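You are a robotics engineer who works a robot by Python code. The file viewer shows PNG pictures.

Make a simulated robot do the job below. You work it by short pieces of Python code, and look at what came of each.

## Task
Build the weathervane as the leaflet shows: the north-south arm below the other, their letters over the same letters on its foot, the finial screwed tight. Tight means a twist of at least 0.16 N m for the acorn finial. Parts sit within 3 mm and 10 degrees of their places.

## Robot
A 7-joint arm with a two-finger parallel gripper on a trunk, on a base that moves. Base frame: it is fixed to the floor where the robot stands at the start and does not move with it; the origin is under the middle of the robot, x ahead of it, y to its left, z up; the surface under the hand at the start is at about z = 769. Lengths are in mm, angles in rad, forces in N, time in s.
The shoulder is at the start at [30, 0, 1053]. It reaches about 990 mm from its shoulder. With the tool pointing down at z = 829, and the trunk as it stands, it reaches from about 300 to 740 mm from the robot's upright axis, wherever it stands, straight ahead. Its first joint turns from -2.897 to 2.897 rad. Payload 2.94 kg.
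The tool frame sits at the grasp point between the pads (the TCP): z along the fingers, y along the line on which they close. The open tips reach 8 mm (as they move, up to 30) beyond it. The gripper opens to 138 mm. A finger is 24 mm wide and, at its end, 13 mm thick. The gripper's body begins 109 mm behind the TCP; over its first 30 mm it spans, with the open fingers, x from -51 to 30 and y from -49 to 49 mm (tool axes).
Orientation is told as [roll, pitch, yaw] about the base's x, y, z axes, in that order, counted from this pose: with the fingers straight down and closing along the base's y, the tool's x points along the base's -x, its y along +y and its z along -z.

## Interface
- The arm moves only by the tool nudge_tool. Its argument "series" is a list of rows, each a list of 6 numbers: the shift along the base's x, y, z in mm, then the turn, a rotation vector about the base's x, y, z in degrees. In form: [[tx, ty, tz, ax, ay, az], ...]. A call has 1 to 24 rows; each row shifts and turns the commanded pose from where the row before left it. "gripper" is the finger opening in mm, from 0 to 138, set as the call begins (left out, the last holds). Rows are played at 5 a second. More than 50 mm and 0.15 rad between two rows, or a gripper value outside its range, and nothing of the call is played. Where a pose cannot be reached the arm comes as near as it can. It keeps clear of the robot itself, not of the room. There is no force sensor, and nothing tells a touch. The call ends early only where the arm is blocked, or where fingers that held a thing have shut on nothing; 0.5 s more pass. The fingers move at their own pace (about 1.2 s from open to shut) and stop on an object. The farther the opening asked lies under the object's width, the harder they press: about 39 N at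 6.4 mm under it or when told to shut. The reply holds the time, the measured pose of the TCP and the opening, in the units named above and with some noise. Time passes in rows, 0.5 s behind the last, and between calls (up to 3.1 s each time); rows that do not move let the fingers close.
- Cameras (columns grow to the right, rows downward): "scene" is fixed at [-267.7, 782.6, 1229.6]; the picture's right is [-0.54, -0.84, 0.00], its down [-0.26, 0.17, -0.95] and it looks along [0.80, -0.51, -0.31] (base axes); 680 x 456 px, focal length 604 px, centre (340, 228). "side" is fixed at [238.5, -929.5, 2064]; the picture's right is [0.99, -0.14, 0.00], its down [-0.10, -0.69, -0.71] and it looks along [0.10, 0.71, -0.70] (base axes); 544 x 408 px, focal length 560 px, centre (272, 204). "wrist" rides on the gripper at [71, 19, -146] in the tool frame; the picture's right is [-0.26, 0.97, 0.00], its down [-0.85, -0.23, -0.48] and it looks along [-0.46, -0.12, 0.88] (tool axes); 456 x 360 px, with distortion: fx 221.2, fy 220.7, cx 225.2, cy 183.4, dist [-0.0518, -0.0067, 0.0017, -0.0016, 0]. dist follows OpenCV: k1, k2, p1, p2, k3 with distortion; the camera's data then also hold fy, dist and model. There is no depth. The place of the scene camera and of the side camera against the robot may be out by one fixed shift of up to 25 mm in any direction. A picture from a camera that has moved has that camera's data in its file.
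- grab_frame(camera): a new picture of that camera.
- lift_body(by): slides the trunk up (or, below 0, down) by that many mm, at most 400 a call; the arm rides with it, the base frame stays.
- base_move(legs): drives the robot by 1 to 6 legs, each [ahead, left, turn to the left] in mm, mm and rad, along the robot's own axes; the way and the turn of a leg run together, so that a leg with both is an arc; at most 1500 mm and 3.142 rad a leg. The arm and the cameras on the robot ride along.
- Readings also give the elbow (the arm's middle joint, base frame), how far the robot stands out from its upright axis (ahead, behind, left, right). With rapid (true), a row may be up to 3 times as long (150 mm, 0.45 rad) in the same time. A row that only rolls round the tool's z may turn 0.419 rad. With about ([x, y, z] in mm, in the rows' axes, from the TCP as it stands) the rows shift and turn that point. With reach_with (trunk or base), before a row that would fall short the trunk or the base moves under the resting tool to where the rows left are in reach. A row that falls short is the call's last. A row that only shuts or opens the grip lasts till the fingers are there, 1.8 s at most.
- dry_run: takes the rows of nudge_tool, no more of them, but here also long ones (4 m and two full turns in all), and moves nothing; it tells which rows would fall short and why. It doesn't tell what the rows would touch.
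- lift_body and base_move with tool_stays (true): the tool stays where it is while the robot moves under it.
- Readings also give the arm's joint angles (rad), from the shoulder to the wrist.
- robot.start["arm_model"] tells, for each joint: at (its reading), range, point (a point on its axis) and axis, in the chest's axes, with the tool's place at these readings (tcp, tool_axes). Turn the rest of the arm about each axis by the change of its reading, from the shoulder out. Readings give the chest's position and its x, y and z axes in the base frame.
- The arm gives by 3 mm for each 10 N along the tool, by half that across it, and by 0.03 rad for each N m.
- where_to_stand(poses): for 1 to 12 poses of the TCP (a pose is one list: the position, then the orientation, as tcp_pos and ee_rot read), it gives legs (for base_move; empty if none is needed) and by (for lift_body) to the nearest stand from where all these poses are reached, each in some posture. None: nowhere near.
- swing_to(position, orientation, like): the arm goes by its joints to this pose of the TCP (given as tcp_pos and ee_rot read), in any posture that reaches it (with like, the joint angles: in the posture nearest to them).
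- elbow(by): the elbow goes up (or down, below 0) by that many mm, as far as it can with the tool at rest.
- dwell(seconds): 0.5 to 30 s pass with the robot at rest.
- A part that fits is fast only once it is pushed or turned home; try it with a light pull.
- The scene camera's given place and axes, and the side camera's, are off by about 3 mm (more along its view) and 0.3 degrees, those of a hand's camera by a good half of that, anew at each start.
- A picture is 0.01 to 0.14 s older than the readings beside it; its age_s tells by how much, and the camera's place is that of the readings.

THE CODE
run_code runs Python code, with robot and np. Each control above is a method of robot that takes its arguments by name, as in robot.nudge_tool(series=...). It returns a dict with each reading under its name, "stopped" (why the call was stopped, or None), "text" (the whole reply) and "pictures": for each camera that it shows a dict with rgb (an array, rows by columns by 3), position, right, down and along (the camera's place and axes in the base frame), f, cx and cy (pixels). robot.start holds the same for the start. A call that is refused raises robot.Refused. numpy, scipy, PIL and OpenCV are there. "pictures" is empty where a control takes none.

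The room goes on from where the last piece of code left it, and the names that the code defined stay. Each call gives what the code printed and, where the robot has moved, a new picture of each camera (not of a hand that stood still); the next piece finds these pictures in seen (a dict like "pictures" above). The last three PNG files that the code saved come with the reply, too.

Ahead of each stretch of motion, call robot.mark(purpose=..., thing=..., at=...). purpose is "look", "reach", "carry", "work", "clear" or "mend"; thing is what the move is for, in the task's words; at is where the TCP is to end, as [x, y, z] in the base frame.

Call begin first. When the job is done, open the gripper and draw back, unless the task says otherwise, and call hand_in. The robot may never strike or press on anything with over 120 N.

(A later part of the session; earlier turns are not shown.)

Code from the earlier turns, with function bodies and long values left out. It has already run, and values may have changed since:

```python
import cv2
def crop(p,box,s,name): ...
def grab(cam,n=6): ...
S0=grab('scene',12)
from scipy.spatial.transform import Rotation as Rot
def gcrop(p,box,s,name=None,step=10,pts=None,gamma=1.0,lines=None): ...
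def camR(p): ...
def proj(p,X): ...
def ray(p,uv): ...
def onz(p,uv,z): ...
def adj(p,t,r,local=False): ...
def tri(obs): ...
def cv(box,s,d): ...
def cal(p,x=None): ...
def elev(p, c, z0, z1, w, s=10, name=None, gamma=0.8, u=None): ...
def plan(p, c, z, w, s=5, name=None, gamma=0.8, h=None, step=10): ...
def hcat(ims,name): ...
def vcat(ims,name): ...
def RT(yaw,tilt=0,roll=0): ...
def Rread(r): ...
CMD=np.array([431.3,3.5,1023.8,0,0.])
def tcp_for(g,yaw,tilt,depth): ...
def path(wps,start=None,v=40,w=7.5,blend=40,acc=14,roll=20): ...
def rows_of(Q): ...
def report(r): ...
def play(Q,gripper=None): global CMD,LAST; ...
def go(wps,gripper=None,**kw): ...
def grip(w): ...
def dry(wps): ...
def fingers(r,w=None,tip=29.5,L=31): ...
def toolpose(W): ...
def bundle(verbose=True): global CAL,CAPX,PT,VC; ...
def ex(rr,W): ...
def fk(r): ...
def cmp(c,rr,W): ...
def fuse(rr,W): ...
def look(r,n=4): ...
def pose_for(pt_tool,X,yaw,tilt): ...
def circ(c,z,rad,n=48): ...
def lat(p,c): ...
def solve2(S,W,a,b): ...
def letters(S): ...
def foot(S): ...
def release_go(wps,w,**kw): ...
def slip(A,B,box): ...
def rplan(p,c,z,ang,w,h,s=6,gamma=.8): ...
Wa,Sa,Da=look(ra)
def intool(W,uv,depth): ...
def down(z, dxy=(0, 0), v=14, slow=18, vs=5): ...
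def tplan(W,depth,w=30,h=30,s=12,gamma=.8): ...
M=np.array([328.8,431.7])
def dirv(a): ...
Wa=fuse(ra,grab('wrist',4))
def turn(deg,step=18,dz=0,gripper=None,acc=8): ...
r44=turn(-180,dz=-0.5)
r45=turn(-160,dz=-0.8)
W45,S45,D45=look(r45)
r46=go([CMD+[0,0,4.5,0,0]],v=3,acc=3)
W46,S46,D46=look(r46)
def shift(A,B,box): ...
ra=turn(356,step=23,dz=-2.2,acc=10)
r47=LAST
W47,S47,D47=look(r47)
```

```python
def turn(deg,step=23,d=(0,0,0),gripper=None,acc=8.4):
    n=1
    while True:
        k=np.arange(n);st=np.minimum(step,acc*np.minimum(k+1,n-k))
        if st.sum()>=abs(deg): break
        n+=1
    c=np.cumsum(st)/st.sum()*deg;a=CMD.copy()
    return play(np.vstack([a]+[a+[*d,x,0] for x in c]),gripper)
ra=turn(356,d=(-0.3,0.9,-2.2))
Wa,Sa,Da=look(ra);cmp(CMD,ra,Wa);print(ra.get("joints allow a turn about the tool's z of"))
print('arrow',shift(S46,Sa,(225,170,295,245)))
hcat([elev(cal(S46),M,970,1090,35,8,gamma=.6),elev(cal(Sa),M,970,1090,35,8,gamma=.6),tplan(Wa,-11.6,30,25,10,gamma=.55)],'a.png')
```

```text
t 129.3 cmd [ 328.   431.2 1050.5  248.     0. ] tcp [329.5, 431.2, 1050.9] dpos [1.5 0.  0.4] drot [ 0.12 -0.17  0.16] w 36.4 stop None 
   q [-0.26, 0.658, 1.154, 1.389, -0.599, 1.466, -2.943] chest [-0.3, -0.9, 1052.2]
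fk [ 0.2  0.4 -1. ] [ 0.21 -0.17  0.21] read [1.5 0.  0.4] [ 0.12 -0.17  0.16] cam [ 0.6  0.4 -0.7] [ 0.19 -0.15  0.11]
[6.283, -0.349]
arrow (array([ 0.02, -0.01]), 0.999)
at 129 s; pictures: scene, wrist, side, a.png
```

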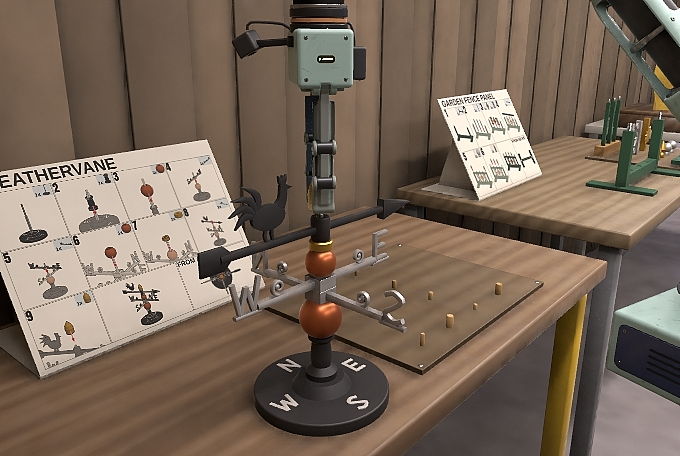

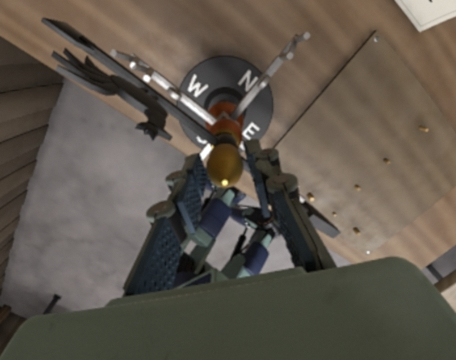

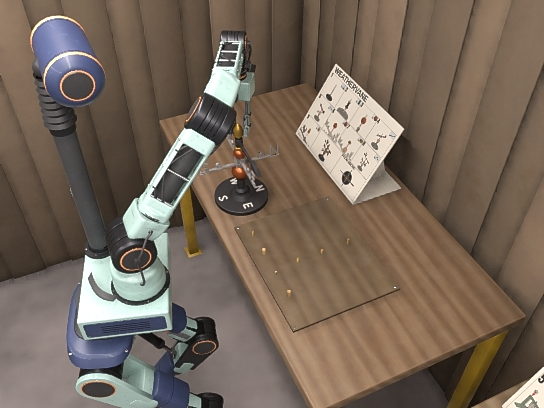

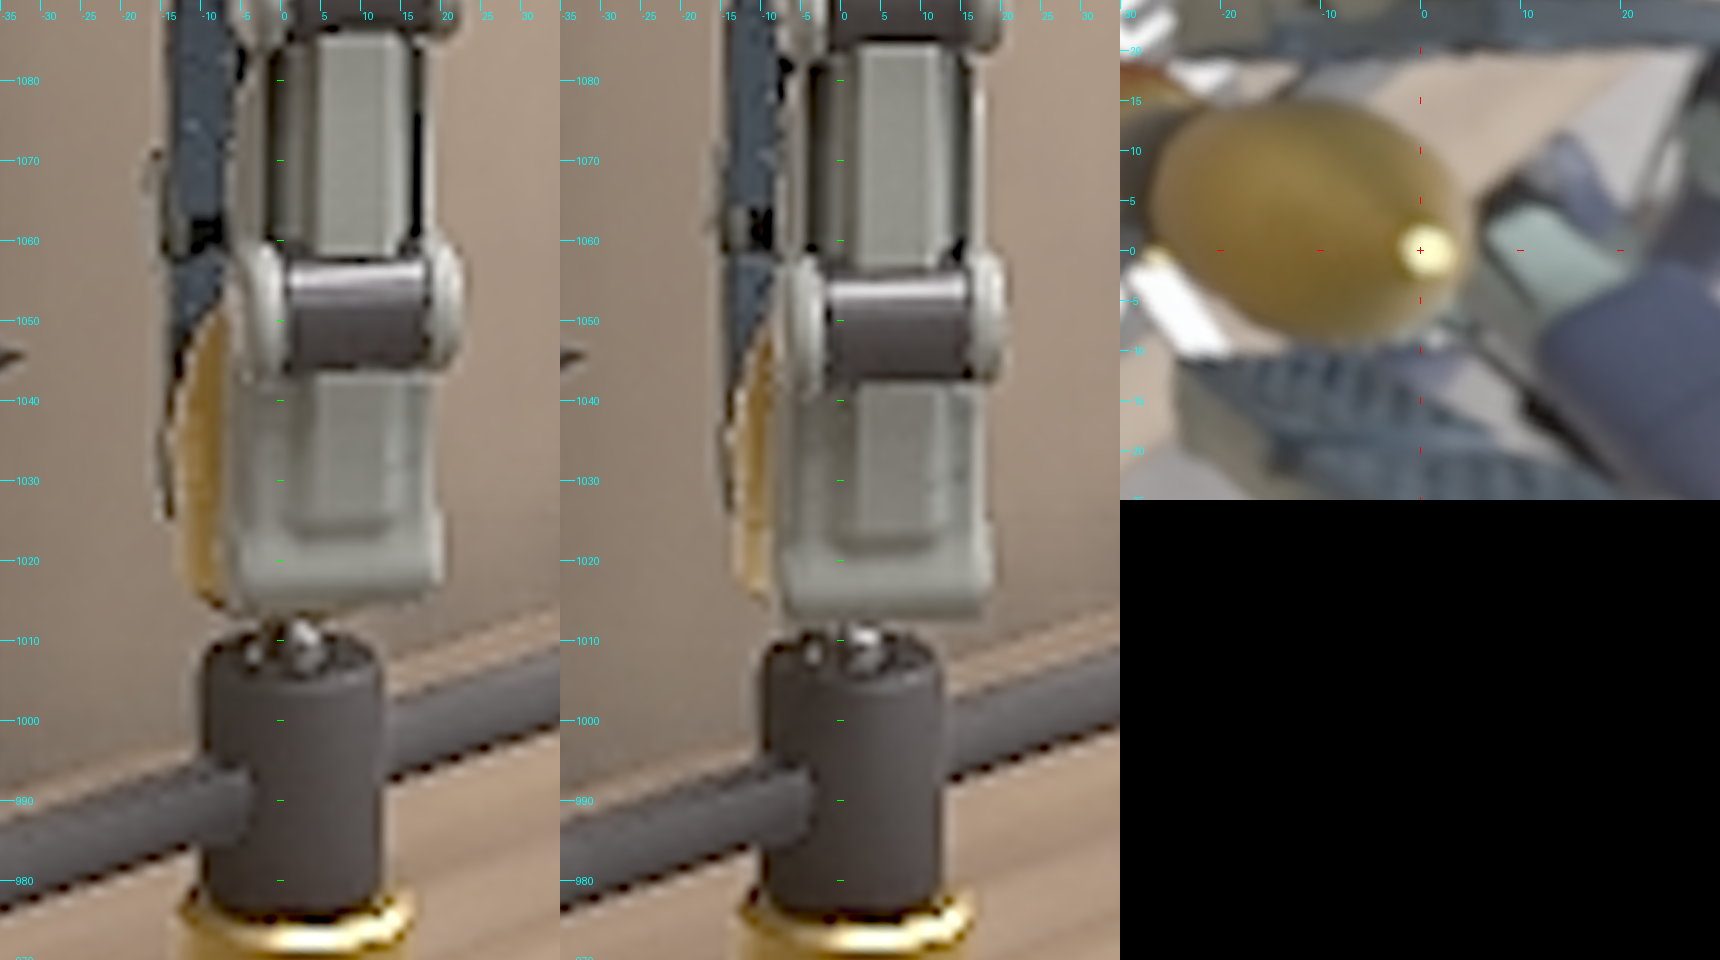

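```python
def stroke(deg=-360,w=26.5,dz=-1.2):
    ra=grip(w);A=look(ra)
    rb=turn(deg,step=22,d=(0,0,dz));B=look(rb)
    cmp(CMD,rb,B[0]);foot(B[1])
    print('z',A[0]['fused'][0][2].round(2),'->',B[0]['fused'][0][2].round(2),'arrow',shift(S46,B[1],(225,170,295,245)))
    if deg==-360: print('hand shift px',shift(A[1],B[1],(295,30,350,80)),shift(A[1],B[1],(303,170,340,203)))
    return A,B
A2,B2=stroke()
def show(A,B):
    hcat([elev(cal(A[1]),M,980,1070,28,8,gamma=.6),elev(cal(B[1]),M,980,1070,28,8,gamma=.6),tplan(A[0],-11.6,30,25,7,gamma=.55),tplan(B[0],-11.6,30,25,7,gamma=.55)],'a.png')
show(A2,B2)
```

```text
t 129.8 cmd [ 328.   431.2 1050.5  248.     0. ] tcp [329.7, 431.2, 1050.8] dpos [1.7 0.  0.3] drot [ 0.14 -0.12  0.16] w 29.3 stop None 
   q [-0.258, 0.658, 1.154, 1.389, -0.599, 1.466, -2.943] chest [-0.2, -0.8, 1052.1]
t 134.0 cmd [ 328.   431.2 1049.3 -112.     0. ] tcp [327.5, 431.5, 1047.5] dpos [-0.5  0.3 -1.8] drot [ 0.14 -0.12  0.04] w 28.4 stop None 
   q [-1.019, 0.412, -0.077, 1.398, 0.031, 1.328, 2.896] chest [-0.2, -0.8, 1052.2]
fk [ 1.1 -1.  -2.2] [ 0.2 -0.2 -0. ] read [-0.5  0.3 -1.8] [ 0.14 -0.12  0.04] cam [ 0.2 -0.2 -2. ] [ 0.2  -0.13  0.  ]
foot centre [326.94 431.59] north [14.21 14.52]
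z 1049.71 -> 1047.32 arrow (array([ 0.01, -0.03]), 0.999)
hand shift px (array([0.85, 2.04]), 0.989) (array([0.45, 1.75]), 0.983)
at 134 s; pictures: scene, wrist, side, a.png
```

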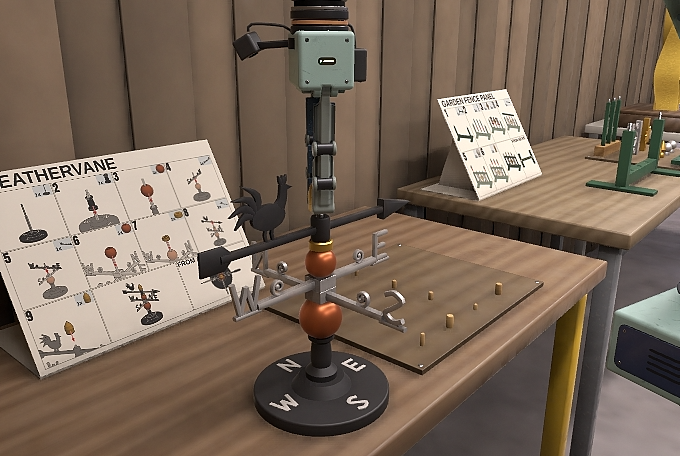

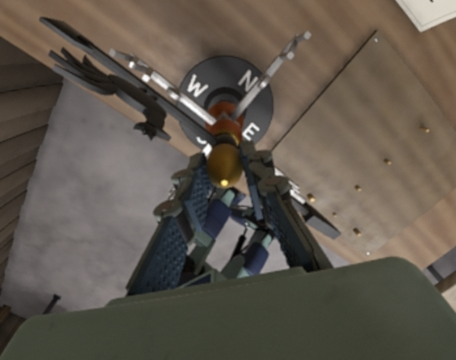

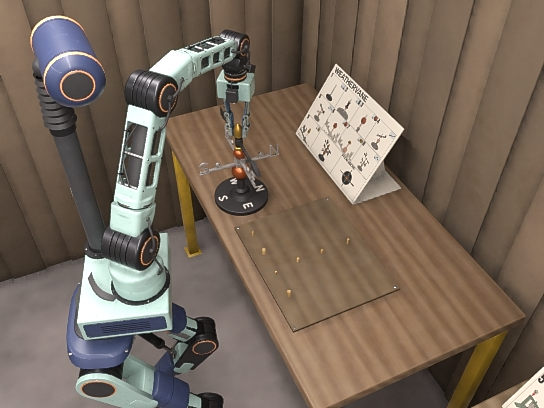

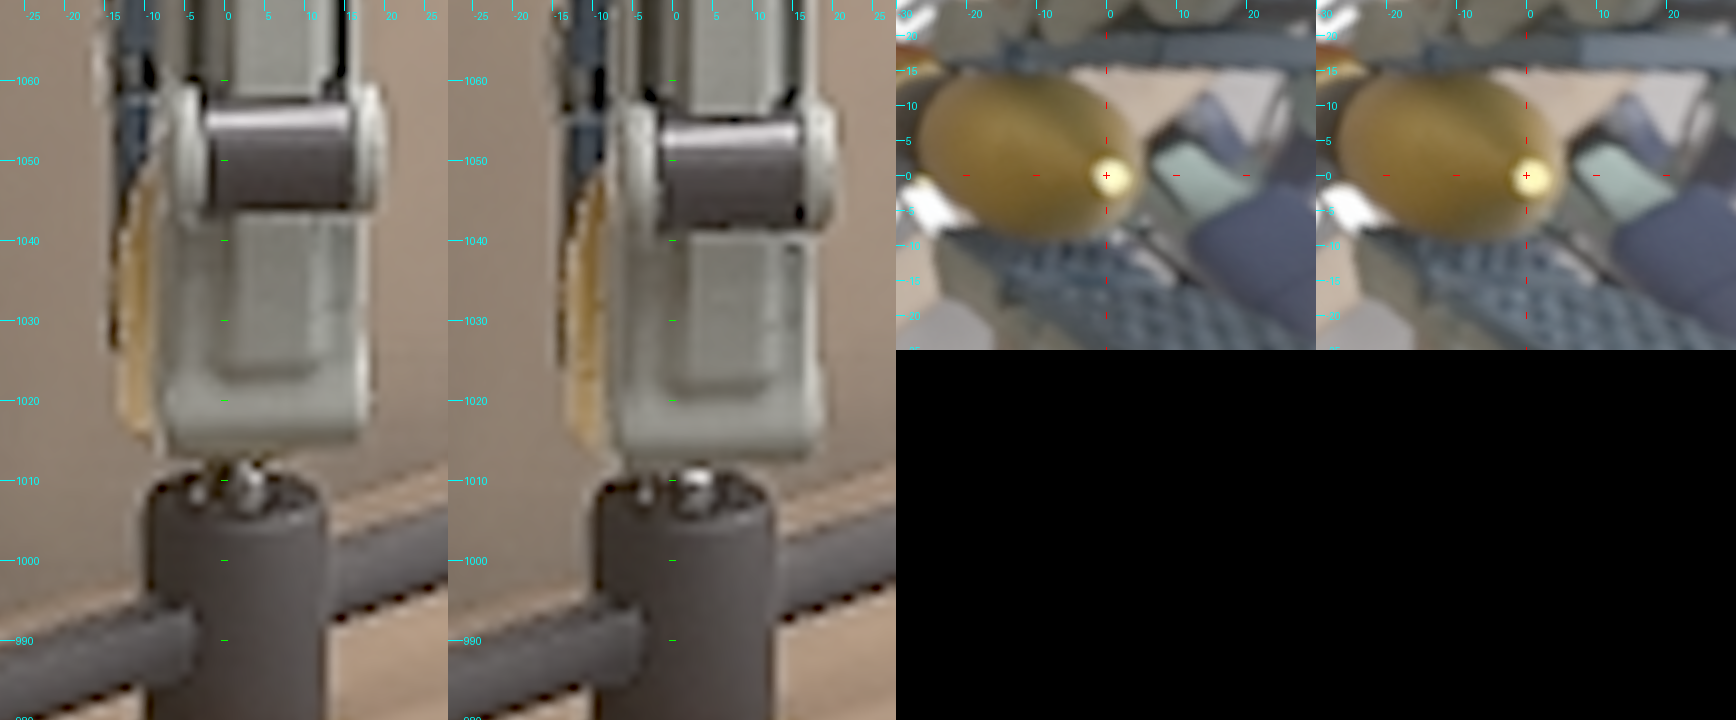

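```python
def rewind(to=248,d=(0,0,0)):
    grip(37);r=turn(to-CMD[3],d=d);return look(r)
C3=rewind(d=(0,0.2,-0.3))
A3,B3=stroke(dz=-1.6)
show(A3,B3)
```

```text
t 134.5 cmd [ 328.   431.2 1049.3 -112.     0. ] tcp [327.5, 431.4, 1047.4] dpos [-0.5  0.2 -1.9] drot [ 0.12 -0.17  0.04] w 36.9 stop None 
   q [-1.019, 0.412, -0.077, 1.398, 0.031, 1.328, 2.897] chest [-0.2, -0.8, 1052.2]
t 138.6 cmd [ 328.   431.4 1049.   248.     0. ] tcp [327.5, 431.6, 1047.5] dpos [-0.5  0.2 -1.5] drot [0.1  0.08 0.04] w 36.9 stop None 
   q [-0.267, 0.651, 1.129, 1.393, -0.581, 1.456, -2.95] chest [-0.0, -1.3, 1052.6]
t 139.3 cmd [ 328.   431.4 1049.   248.     0. ] tcp [327.6, 431.5, 1047.5] dpos [-0.4  0.1 -1.5] drot [0.1  0.08 0.04] w 28.4 stop None 
   q [-0.269, 0.651, 1.129, 1.393, -0.583, 1.457, -2.951] chest [-0.1, -1.2, 1052.6]
t 143.5 cmd [ 328.   431.4 1047.4 -112.     0. ] tcp [328.7, 431.0, 1047.1] dpos [ 0.7 -0.4 -0.3] drot [-0.04 -0.11 -0.24] w 28.4 stop None 
   q [-1.026, 0.417, -0.082, 1.396, 0.033, 1.33, 2.901] chest [0.1, -1.3, 1052.2]
fk [ 0.  -0.6 -2.1] [-0.04 -0.06 -0.18] read [ 0.7 -0.4 -0.3] [-0.04 -0.11 -0.24] cam [ 0.2 -0.4 -1.3] [-0.04 -0.05 -0.22]
foot centre [326.92 431.59] north [14.21 14.51]
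z 1047.29 -> 1046.11 arrow (array([ 0.01, -0.04]), 0.999)
hand shift px (array([0.1 , 1.77]), 0.982) (array([0.02, 1.3 ]), 0.991)
at 143 s; pictures: scene, wrist, side, a.png
```

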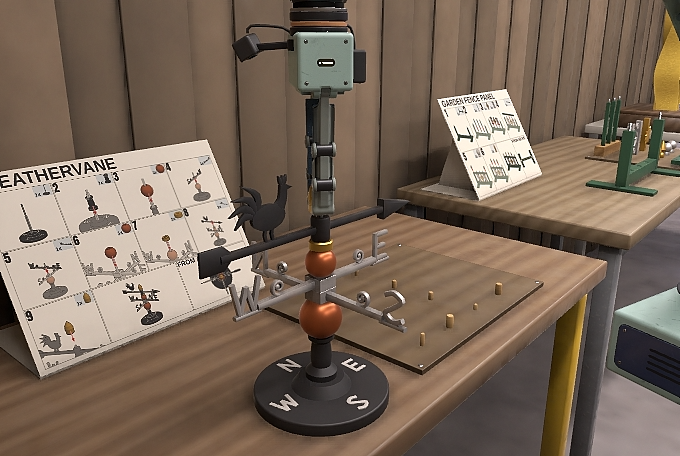

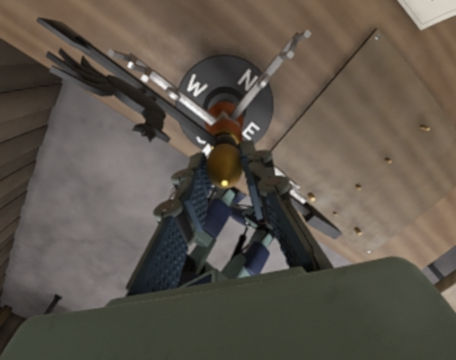

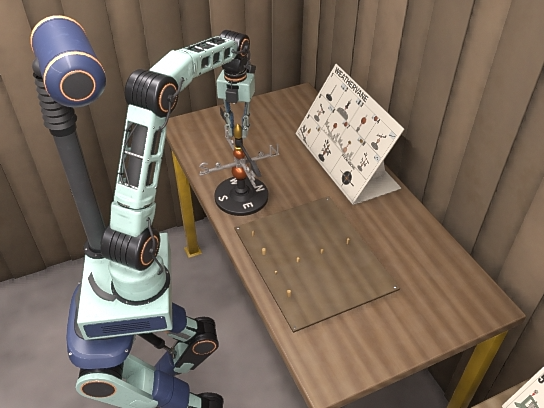

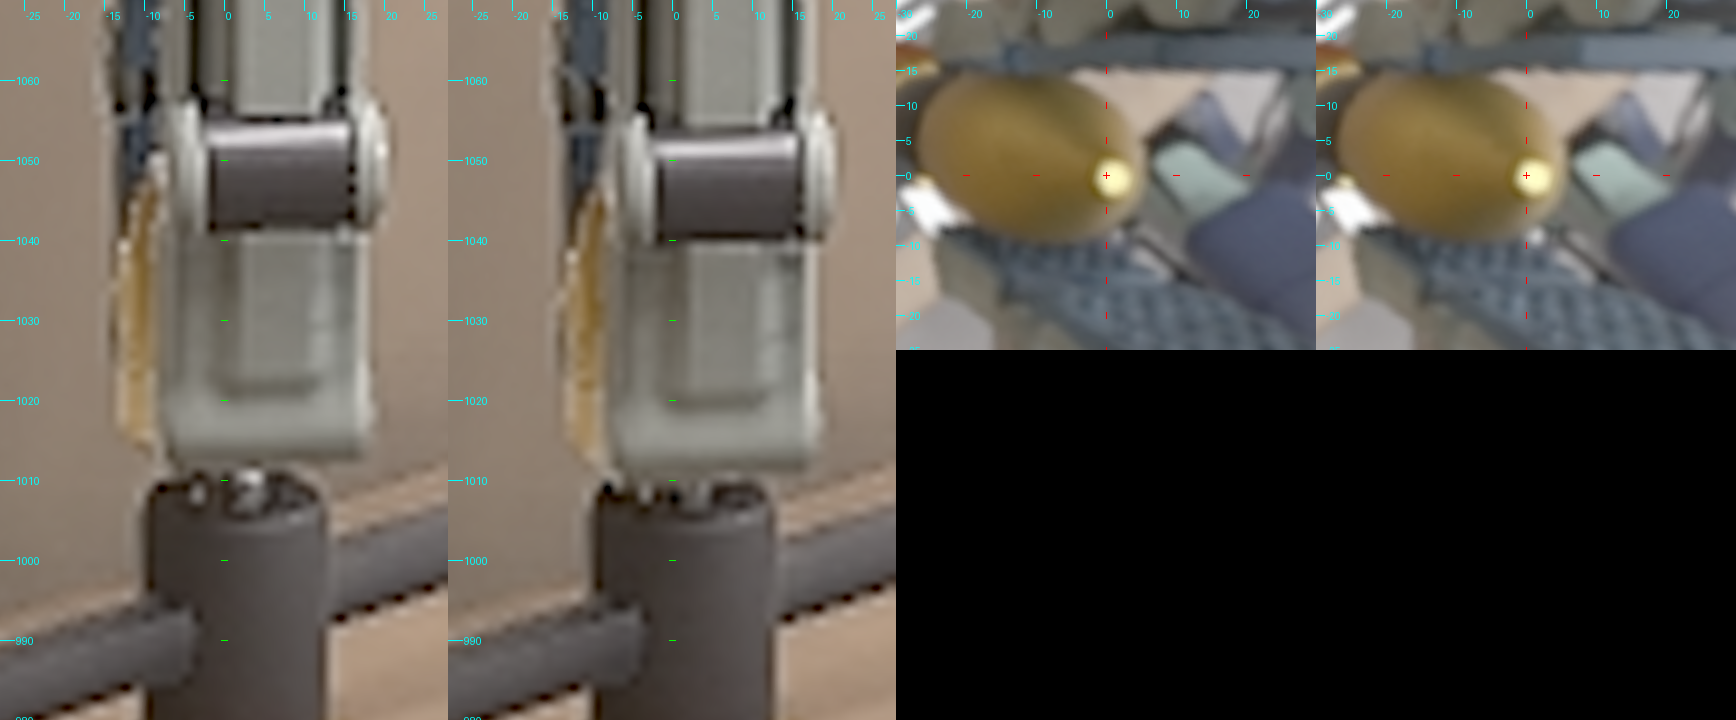

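```python
def lag(B): return np.degrees(Rot.from_matrix(B[0]['fused'][1]@RT(*CMD[3:]).T).as_rotvec())[2]
def stroke_seg(segs,w=26.5,rate=1.7):
    ra=grip(w);A=look(ra);out=[A];print('start z',A[0]['fused'][0][2].round(2),'lag',lag(A).round(2))
    for s in segs:
        rb=turn(-s,step=20,d=(0,0,-rate*s/360));B=look(rb);out.append(B)
        foot(B[1]);print('   z',B[0]['fused'][0][2].round(2),'LAG',lag(B).round(2),'arrow',shift(S46,B[1],(225,170,280,245)))
        if lag(B)>0.4: break
    return out
C4=rewind(d=(0,0,-0.2))
O4=stroke_seg([180,90,90])
if CMD[3]<-111: print('hand shift px',shift(O4[0][1],O4[-1][1],(295,30,350,80)),shift(O4[0][1],O4[-1][1],(303,170,340,203)))
show(O4[0],O4[-1])
```

```text
t 144.1 cmd [ 328.   431.4 1047.4 -112.     0. ] tcp [327.9, 432.8, 1047.6] dpos [-0.1  1.4  0.2] drot [-0.03  0.07  0.16] w 37.1 stop None 
   q [-1.025, 0.417, -0.08, 1.395, 0.033, 1.332, 2.896] chest [-0.1, -1.2, 1052.2]
t 148.1 cmd [ 328.   431.4 1047.2  248.     0. ] tcp [327.7, 432.6, 1045.9] dpos [-0.3  1.2 -1.3] drot [ 0.03 -0.07  0.16] w 37.1 stop None 
   q [-0.269, 0.646, 1.126, 1.4, -0.581, 1.449, -2.95] chest [-0.0, -1.1, 1052.7]
t 148.8 cmd [ 328.   431.4 1047.2  248.     0. ] tcp [330.0, 431.5, 1044.5] dpos [ 2.   0.1 -2.7] drot [ 0.03 -0.07  0.04] w 28.4 stop None 
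   q [-0.271, 0.648, 1.124, 1.401, -0.583, 1.447, -2.95] chest [0.1, -1.2, 1052.7]
start z 1044.89 lag 0.05
t 151.4 cmd [ 328.   431.4 1046.4   68.     0. ] tcp [329.6, 431.6, 1045.0] dpos [ 1.6  0.2 -1.4] drot [-0.18  0.01  0.01] w 28.4 stop None 
   q [-0.634, 0.454, 0.48, 1.396, -0.211, 1.346, -0.066] chest [0.1, -1.3, 1052.2]
foot centre [326.85 431.53] north [14.15 14.43]
   z 1044.49 LAG -0.06 arrow (array([ 0.03, -0.02]), 0.999)
t 152.9 cmd [ 328.   431.4 1045.9  -22.     0. ] tcp [329.6, 431.5, 1044.7] dpos [ 1.6  0.1 -1.2] drot [-0.11  0.04 -0.29] w 28.4 stop None 
   q [-0.831, 0.424, 0.19, 1.398, -0.079, 1.33, 1.414] chest [0.1, -1.3, 1052.2]
foot centre [326.92 431.54] north [14.18 14.47]
   z 1043.98 LAG -0.33 arrow (array([ 0.01, -0.04]), 0.999)
t 154.4 cmd [ 328.   431.4 1045.5 -112.     0. ] tcp [329.0, 433.0, 1045.0] dpos [ 1.   1.6 -0.5] drot [ 0.12  0.14 -0.3 ] w 28.4 stop None 
   q [-1.025, 0.417, -0.084, 1.401, 0.037, 1.323, 2.897] chest [-0.1, -1.2, 1052.2]
foot centre [326.91 431.59] north [14.2  14.51]
   z 1044.33 LAG -0.23 arrow (array([ 0.01, -0.02]), 0.999)
hand shift px (array([0.03, 1.24]), 0.987) (array([-0.02,  0.99]), 0.996)
at 154 s; pictures: scene, wrist, side, a.png
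```

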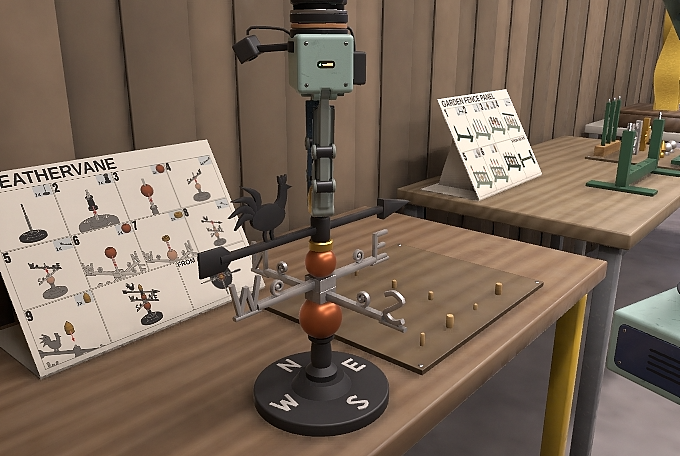

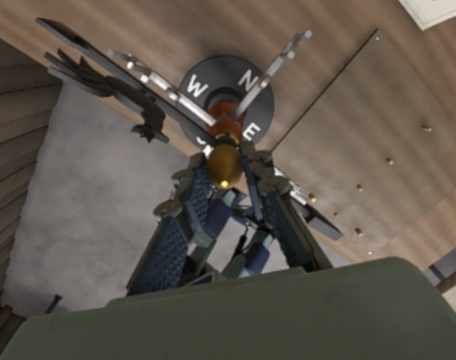

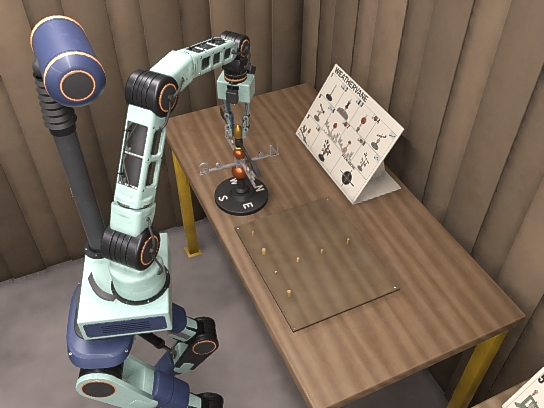

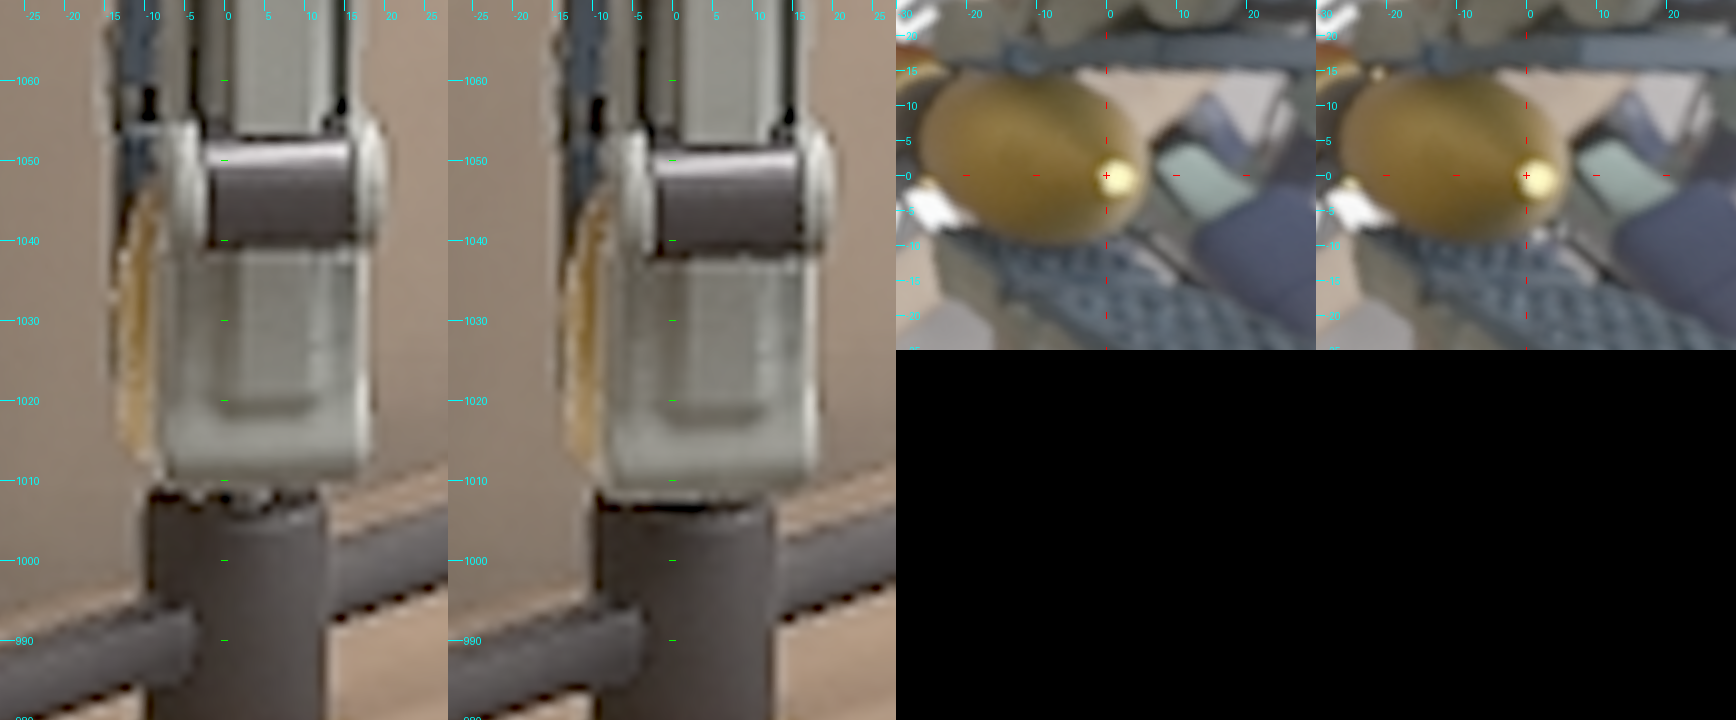

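```python
C5=rewind(d=(0,0,1.2))
O5=stroke_seg([90,90,90,90],rate=1.5)
if CMD[3]<-111: print('hand shift px',shift(O5[0][1],O5[-1][1],(295,30,350,80)),shift(O5[0][1],O5[-1][1],(303,170,340,203)))
show(O5[0],O5[-1])
```

```text
t 154.9 cmd [ 328.   431.4 1045.5 -112.     0. ] tcp [328.9, 433.0, 1045.0] dpos [ 0.9  1.6 -0.5] drot [ 0.12  0.14 -0.3 ] w 36.6 stop None 
   q [-1.025, 0.417, -0.084, 1.401, 0.037, 1.323, 2.897] chest [-0.1, -1.2, 1052.2]
t 158.9 cmd [ 328.   431.4 1046.7  248.     0. ] tcp [329.1, 431.3, 1045.7] dpos [ 1.1 -0.1 -1. ] drot [-0.1  -0.08  0.04] w 36.6 stop None 
   q [-0.267, 0.656, 1.14, 1.396, -0.595, 1.457, -2.943] chest [-0.1, 1.1, 1052.9]
t 159.6 cmd [ 328.   431.4 1046.7  248.     0. ] tcp [329.4, 431.2, 1045.7] dpos [ 1.4 -0.2 -1. ] drot [-0.1  -0.08  0.04] w 28.7 stop None 
   q [-0.267, 0.656, 1.138, 1.395, -0.595, 1.457, -2.943] chest [-0.2, 1.1, 1052.9]
start z 1045.71 lag 0.03
t 161.2 cmd [ 328.   431.4 1046.3  158.     0. ] tcp [328.6, 432.2, 1045.6] dpos [ 0.6  0.8 -0.7] drot [-0.22 -0.09 -0.32] w 28.7 stop None 
   q [-0.44, 0.52, 0.789, 1.395, -0.372, 1.381, -1.52] chest [-0.0, 0.9, 1052.8]
foot centre [326.89 431.59] north [14.17 14.43]
   z 1045.53 LAG -0.31 arrow (array([ 0.03, -0.01]), 0.999)
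t 162.9 cmd [ 328.   431.4 1046.    68.     0. ] tcp [329.1, 430.5, 1043.9] dpos [ 1.1 -0.9 -2.1] drot [-0.29  0.06 -0.56] w 28.7 stop None 
   q [-0.639, 0.452, 0.469, 1.395, -0.204, 1.346, -0.065] chest [-0.1, 0.9, 1052.9]
foot centre [326.84 431.54] north [14.14 14.44]
   z 1044.27 LAG -0.55 arrow (array([ 0.03, -0.03]), 0.999)
t 164.5 cmd [ 328.   431.4 1045.6  -22.     0. ] tcp [327.1, 431.4, 1044.7] dpos [-0.9  0.  -0.9] drot [-0.1  -0.08 -0.17] w 28.7 stop None 
   q [-0.838, 0.421, 0.183, 1.4, -0.079, 1.328, 1.41] chest [-0.2, 1.1, 1052.8]
foot centre [326.9  431.55] north [14.19 14.47]
   z 1044.77 LAG -0.18 arrow (array([ 0.03, -0.02]), 0.999)
t 166.1 cmd [ 328.   431.4 1045.2 -112.     0. ] tcp [328.4, 433.6, 1043.9] dpos [ 0.4  2.2 -1.3] drot [ 0.21 -0.09 -0.36] w 28.7 stop None 
   q [-1.03, 0.417, -0.091, 1.401, 0.038, 1.321, 2.899] chest [-0.2, 1.1, 1052.8]
foot centre [326.9  431.58] north [14.2  14.51]
   z 1044.5 LAG -0.38 arrow (array([ 0.  , -0.03]), 0.999)
hand shift px (array([0.47, 1.16]), 0.987) (array([0.27, 0.89]), 0.989)
at 166 s; pictures: scene, wrist, side, a.png
```

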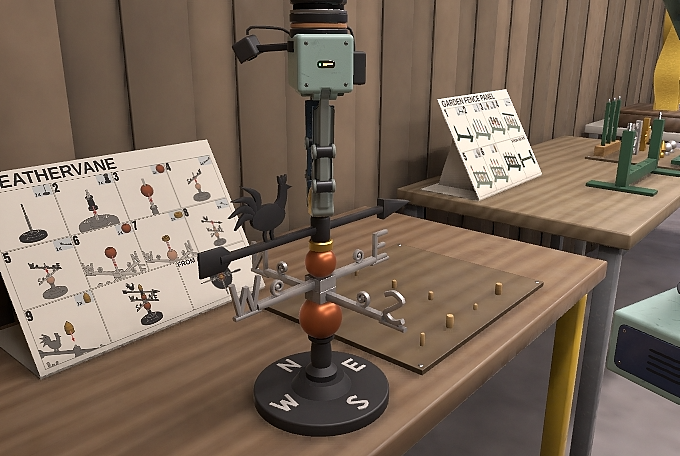

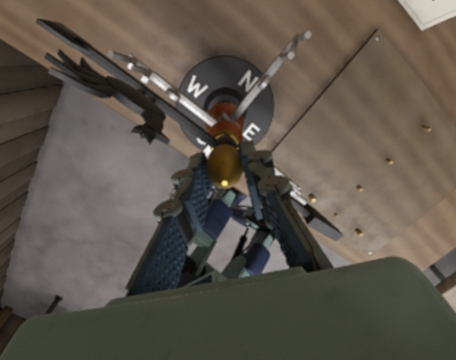

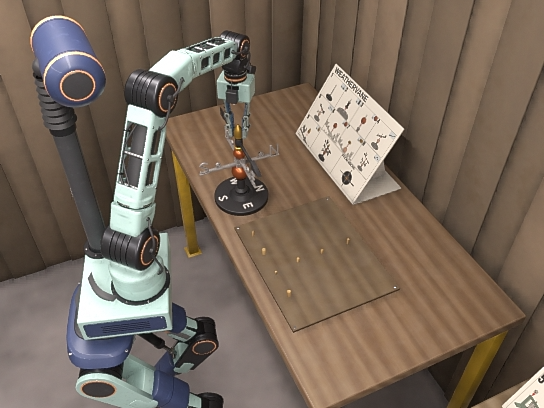

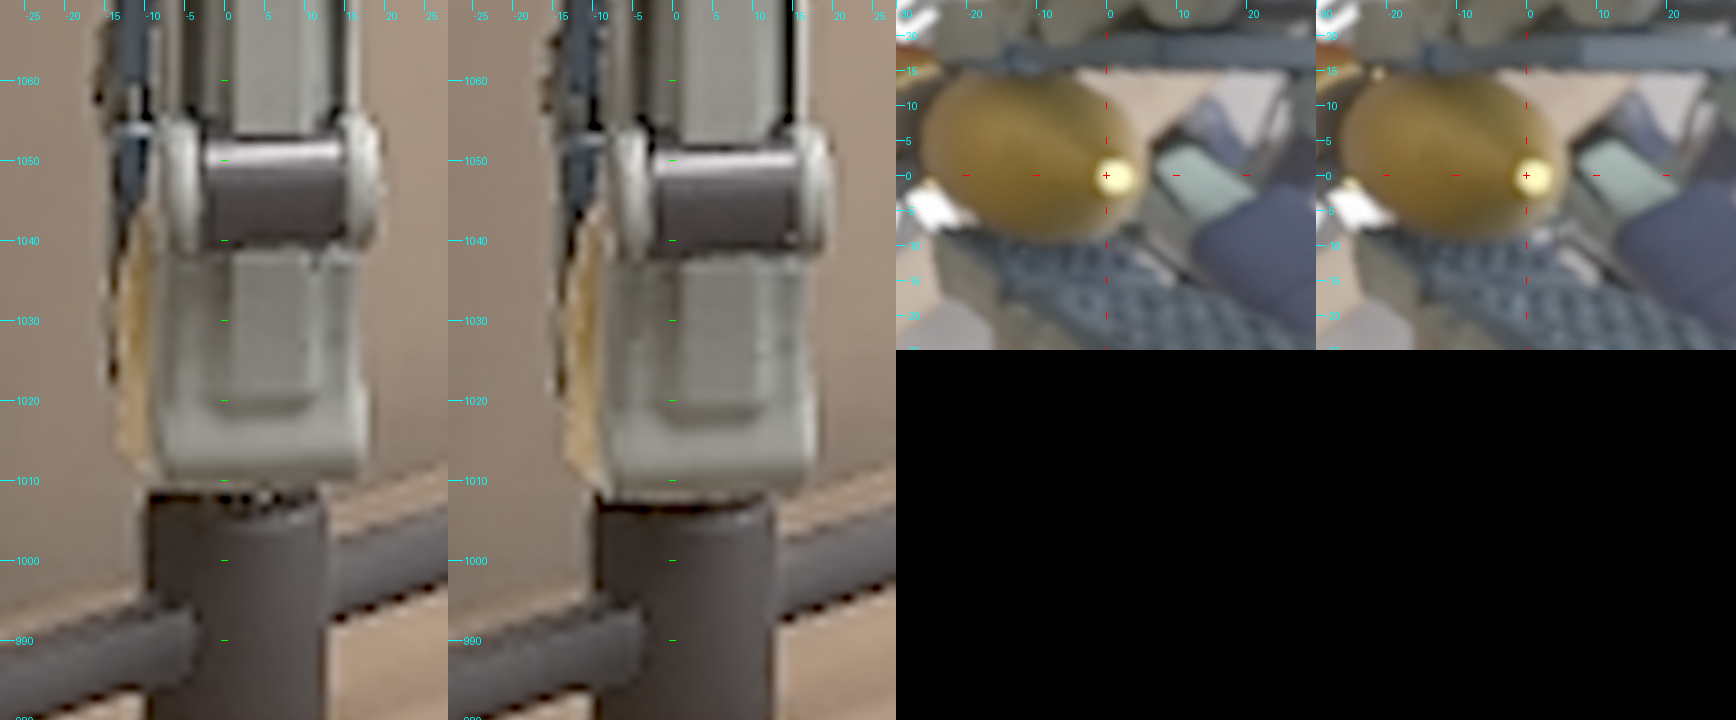

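```python
C6=rewind(d=(0,-0.2,1.0))
O6=stroke_seg([90,90,90,90],rate=1.25)
if CMD[3]<-111: print('hand shift px',shift(O6[0][1],O6[-1][1],(295,30,350,80)),shift(O6[0][1],O6[-1][1],(303,170,340,203)))
show(O6[0],O6[-1])
hcat([elev(cal(B[1]),M,990,1070,22,10,gamma=.6) for B in [O4[2],O5[1],O5[3]]+O6[1::2]],'b.png')
```

```text
t 166.6 cmd [ 328.   431.4 1045.2 -112.     0. ] tcp [328.3, 433.4, 1043.8] dpos [ 0.3  2.  -1.4] drot [ 0.    0.   -0.07] w 36.8 stop None 
   q [-1.03, 0.417, -0.089, 1.401, 0.038, 1.323, 2.896] chest [-0.2, 1.1, 1052.9]
t 170.6 cmd [ 328.   431.2 1046.2  248.     0. ] tcp [328.1, 433.2, 1044.4] dpos [ 0.1  2.  -1.8] drot [-0.14 -0.19  0.16] w 36.8 stop None 
   q [-0.274, 0.648, 1.119, 1.4, -0.583, 1.449, -2.953] chest [-0.1, 1.1, 1053.3]
t 171.3 cmd [ 328.   431.2 1046.2  248.     0. ] tcp [328.1, 433.1, 1044.3] dpos [ 0.1  1.9 -1.9] drot [-0.2  -0.04 -0.3 ] w 28.5 stop None 
   q [-0.274, 0.648, 1.117, 1.4, -0.581, 1.449, -2.948] chest [-0.2, 1.1, 1053.3]
start z 1044.5 lag -0.24
t 172.9 cmd [ 328.   431.2 1045.9  158.     0. ] tcp [326.7, 432.8, 1044.7] dpos [-1.3  1.6 -1.2] drot [0.09 0.21 0.02] w 29.2 stop None 
   q [-0.445, 0.515, 0.775, 1.401, -0.356, 1.37, -1.532] chest [-0.2, 1.3, 1053.3]
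foot centre [326.89 431.58] north [14.17 14.42]
   z 1044.33 LAG -0.04 arrow (array([ 0.03, -0.02]), 0.999)
t 174.8 cmd [ 328.   431.2 1045.6   68.     0. ] tcp [328.2, 431.8, 1045.6] dpos [0.2 0.6 0. ] drot [-0.01  0.13  0.18] w 29.2 stop None 
   q [-0.644, 0.449, 0.459, 1.4, -0.197, 1.34, -0.082] chest [-0.1, 1.2, 1053.3]
foot centre [326.86 431.54] north [14.14 14.44]
   z 1044.56 LAG 0.18 arrow (array([ 0.03, -0.01]), 0.999)
t 176.4 cmd [ 328.   431.2 1045.3  -22.     0. ] tcp [327.6, 431.7, 1044.9] dpos [-0.4  0.5 -0.4] drot [-0.04  0.2   0.23] w 29.2 stop None 
   q [-0.841, 0.422, 0.173, 1.398, -0.07, 1.33, 1.398] chest [-0.1, 1.2, 1053.3]
foot centre [326.93 431.56] north [14.19 14.48]
   z 1044.93 LAG 0.14 arrow (array([ 0.01, -0.04]), 0.999)
t 177.9 cmd [ 328.   431.2 1045.  -112.     0. ] tcp [329.2, 433.6, 1044.5] dpos [ 1.2  2.4 -0.5] drot [ 0.09 -0.22 -0.13] w 29.2 stop None 
   q [-1.038, 0.417, -0.101, 1.401, 0.042, 1.321, 2.894] chest [0.1, 1.1, 1053.3]
foot centre [326.91 431.6 ] north [14.19 14.48]
   z 1044.57 LAG -0.19 arrow (array([ 0.  , -0.03]), 0.999)
hand shift px (array([-0.03,  0.44]), 0.979) (array([-0.61,  0.4 ]), 0.982)
at 178 s; pictures: scene, wrist, side, a.png
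```

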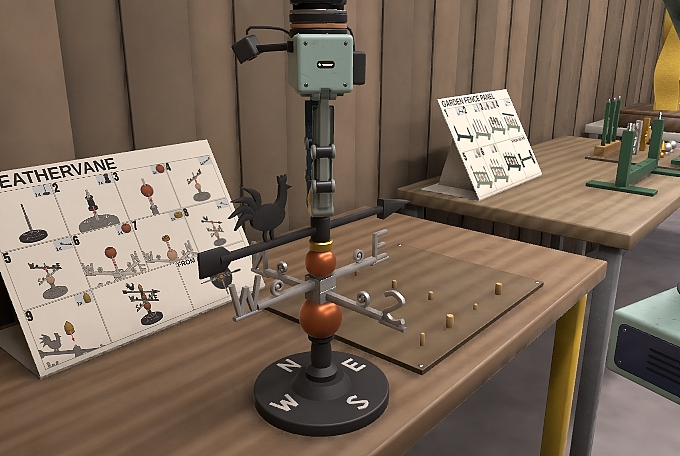

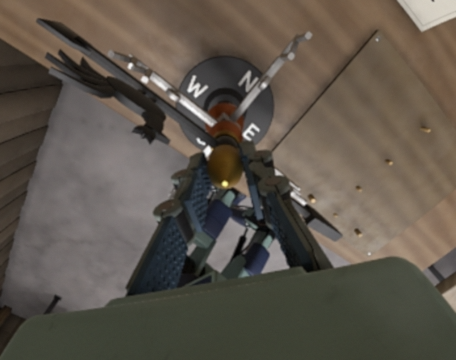

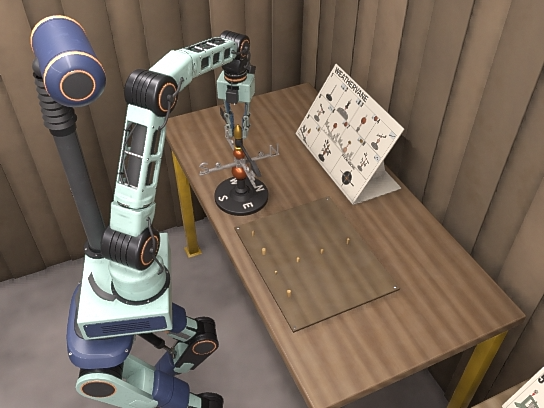

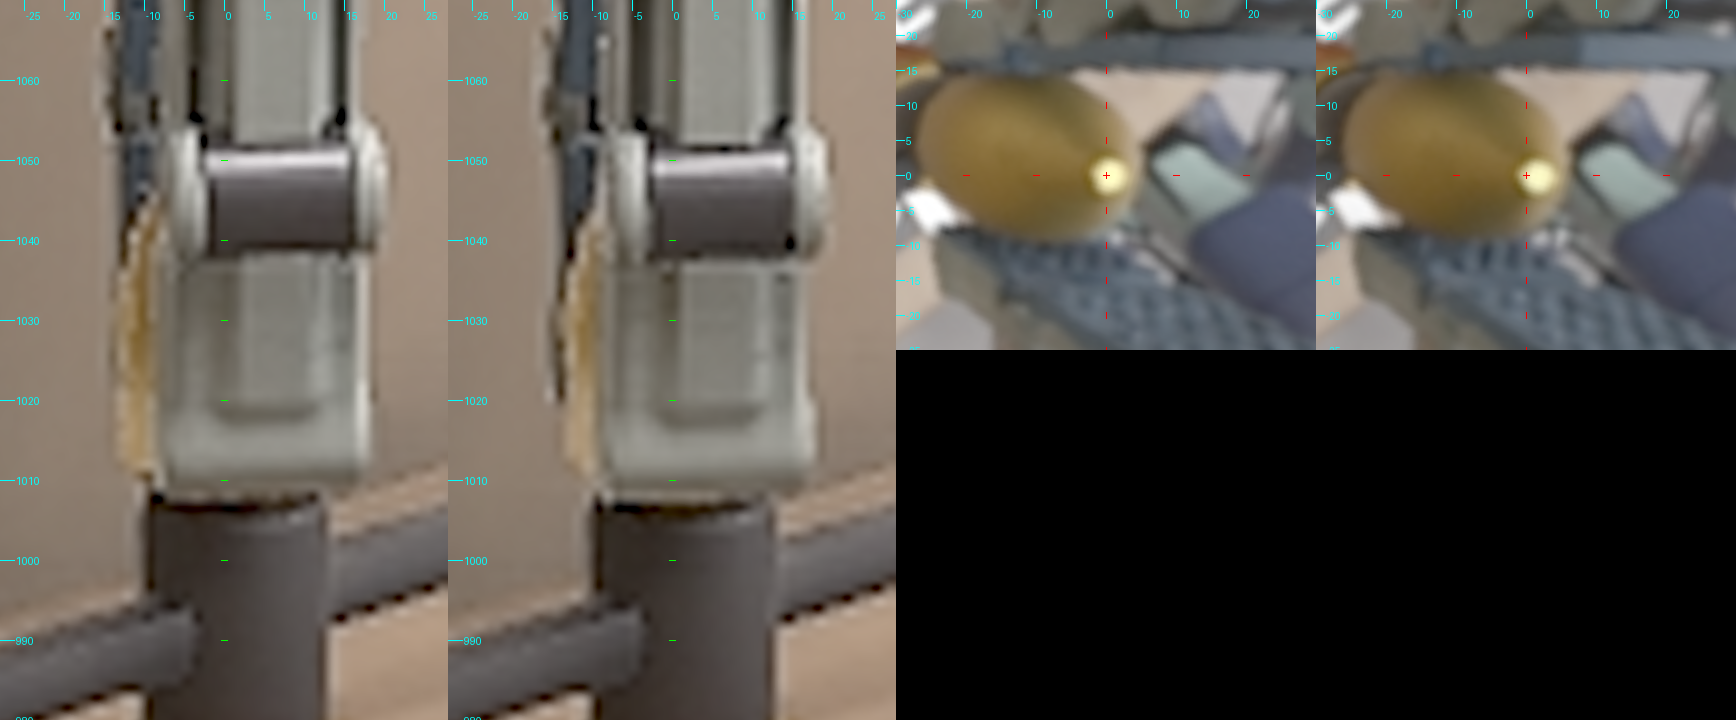

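```python
print(LAST.get("joints allow a turn about the tool's z of"))
robot.mark(purpose='work',thing='acorn finial',at=CMD[:3].tolist())
ra=grip(23);F0=look(ra);print('lag',lag(F0))
rb=play(np.array([CMD+[0,0,0,-x,0] for x in (0,1,2,3)]));F1=look(rb);print('lag',lag(F1),'torque ~',np.radians(lag(F1))/0.03);foot(F1[1])
print('arrow',shift(S46,F1[1],(225,170,280,245)),'arms',shift(S46,F1[1],(228,270,290,325)))
hcat([elev(cal(B[1]),M,990,1070,22,9,gamma=.6) for B in [O4[2],O5[1],O5[3]]+O6[1::2]],'c.png')
```

```text
[0.175, -6.283]
t 178.4 cmd [ 328.   431.2 1045.  -112.     0. ] tcp [329.1, 433.6, 1044.5] dpos [ 1.1  2.4 -0.5] drot [ 0.2  -0.27 -0.24] w 29.2 stop None 
   q [-1.04, 0.415, -0.101, 1.405, 0.042, 1.318, 2.897] chest [0.1, 1.1, 1053.3]
lag -0.29083675425826166
t 179.2 cmd [ 328.   431.2 1045.  -115.     0. ] tcp [329.1, 433.5, 1044.5] dpos [ 1.1  2.3 -0.5] drot [ 0.   -0.13  0.35] w 29.2 stop None 
   q [-1.045, 0.417, -0.11, 1.401, 0.044, 1.321, 2.936] chest [0.1, 1.2, 1053.3]
lag 0.3181040761879152 torque ~ 0.18506544978313375
foot centre [326.9  431.59] north [14.21 14.49]
arrow (array([ 0.  , -0.02]), 0.999) arms (array([0.  , 0.05]), 0.998)
at 179 s; pictures: scene, wrist, side, c.png
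```

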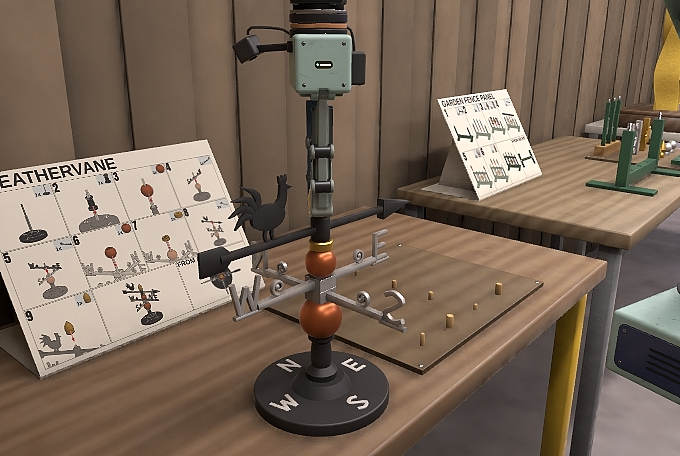

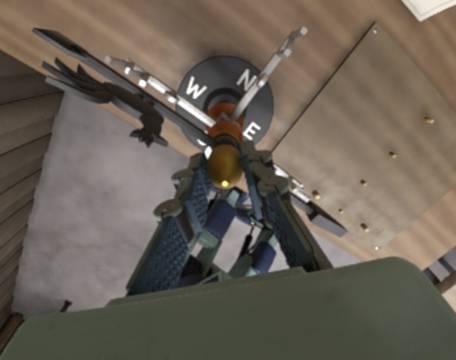

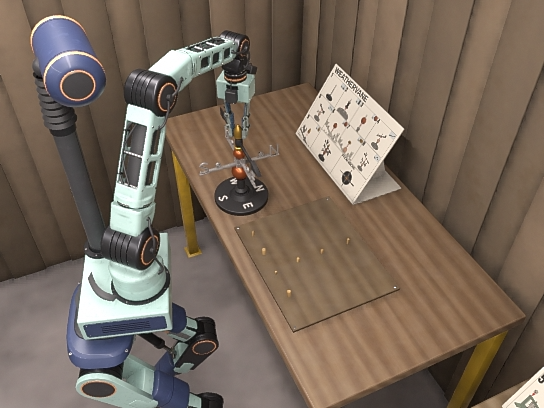

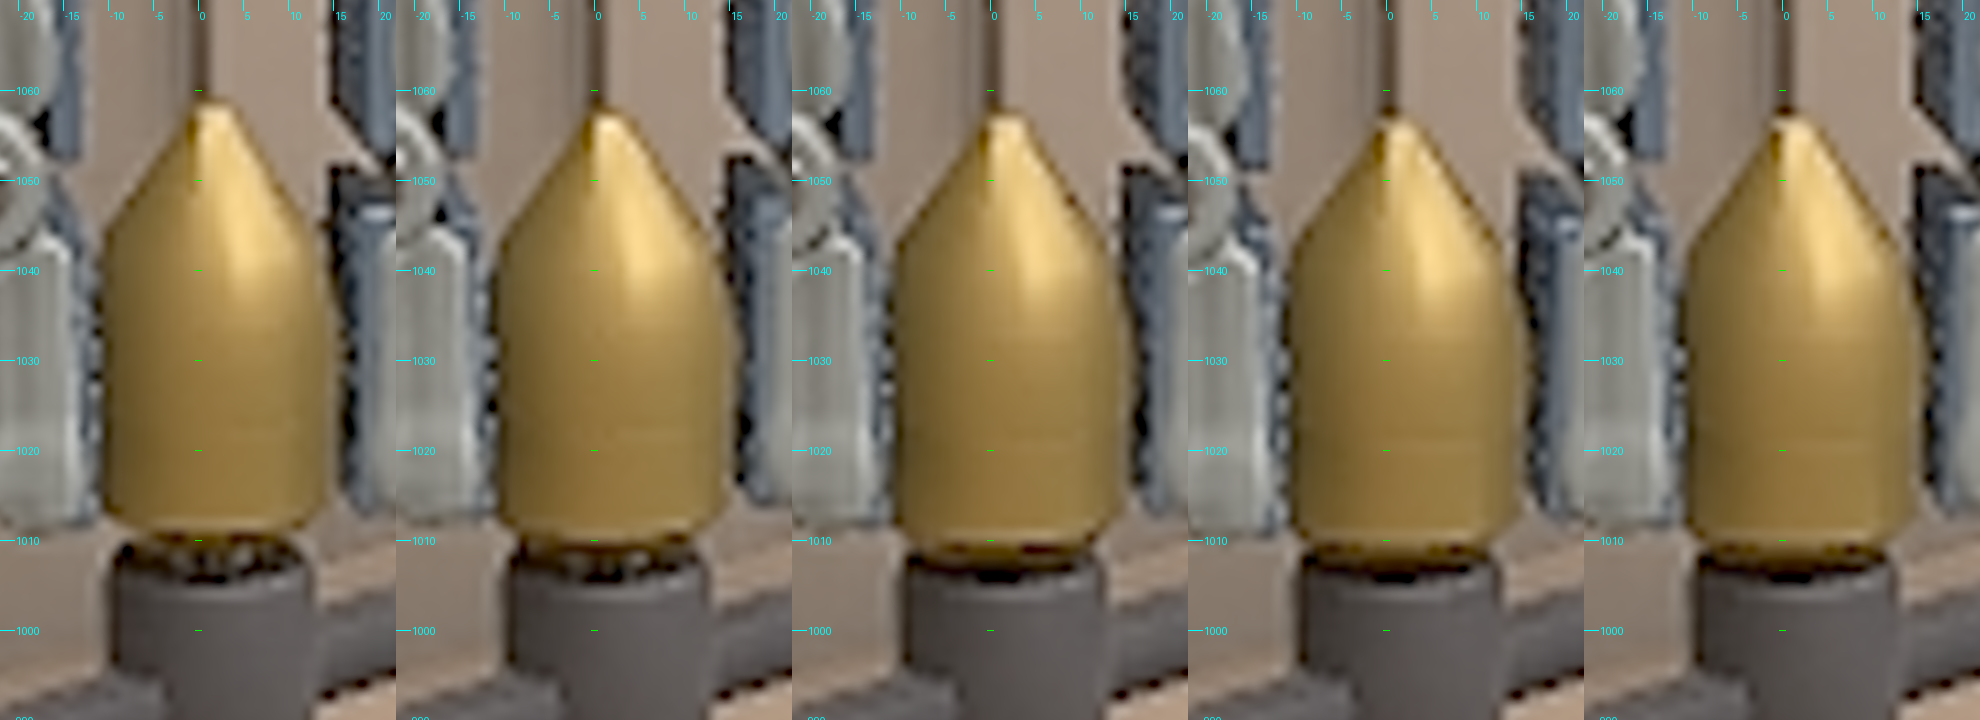

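```python
print(proj(cal(S0),[[*M,1059],[*M,1043],[*M,1010]]))
ref=O6[3][1]
for n,B in [(3.75,O4[2]),(4.25,O5[1]),(4.75,O5[3]),(5.25,O6[1]),(5.75,O6[3])]:
    im=B[1]['rgb'][168:186,311:331];y=np.clip(((im[...,1]-im[...,2])/im.mean(2)-0.18)/0.25,0,1)
    print(n,shift(ref,B[1],(313,169,329,190)),shift(ref,B[1],(314,170,328,182)),y.sum().round(1))
```

```text
[[318.81650232 175.18514535]
 [318.93168808 188.32013241]
 [319.16435303 214.8516341 ]]
3.75 (array([ 0.06, -1.29]), 0.997) (array([ 0.12, -1.39]), 0.995) 129.2
4.25 (array([ 0.04, -0.48]), 0.998) (array([ 0.06, -0.5 ]), 0.996) 119.7
4.75 (array([-0.  , -0.14]), 0.997) (array([ 0.09, -0.24]), 0.996) 111.2
5.25 (array([0.07, 0.36]), 0.997) (array([0.09, 0.25]), 0.994) 105.3
5.75 (array([0.03, 0.06]), 0.999) (array([ 0.03, -0.05]), 0.999) 105.2
at 179 s; pictures: none, as the robot has not moved
```

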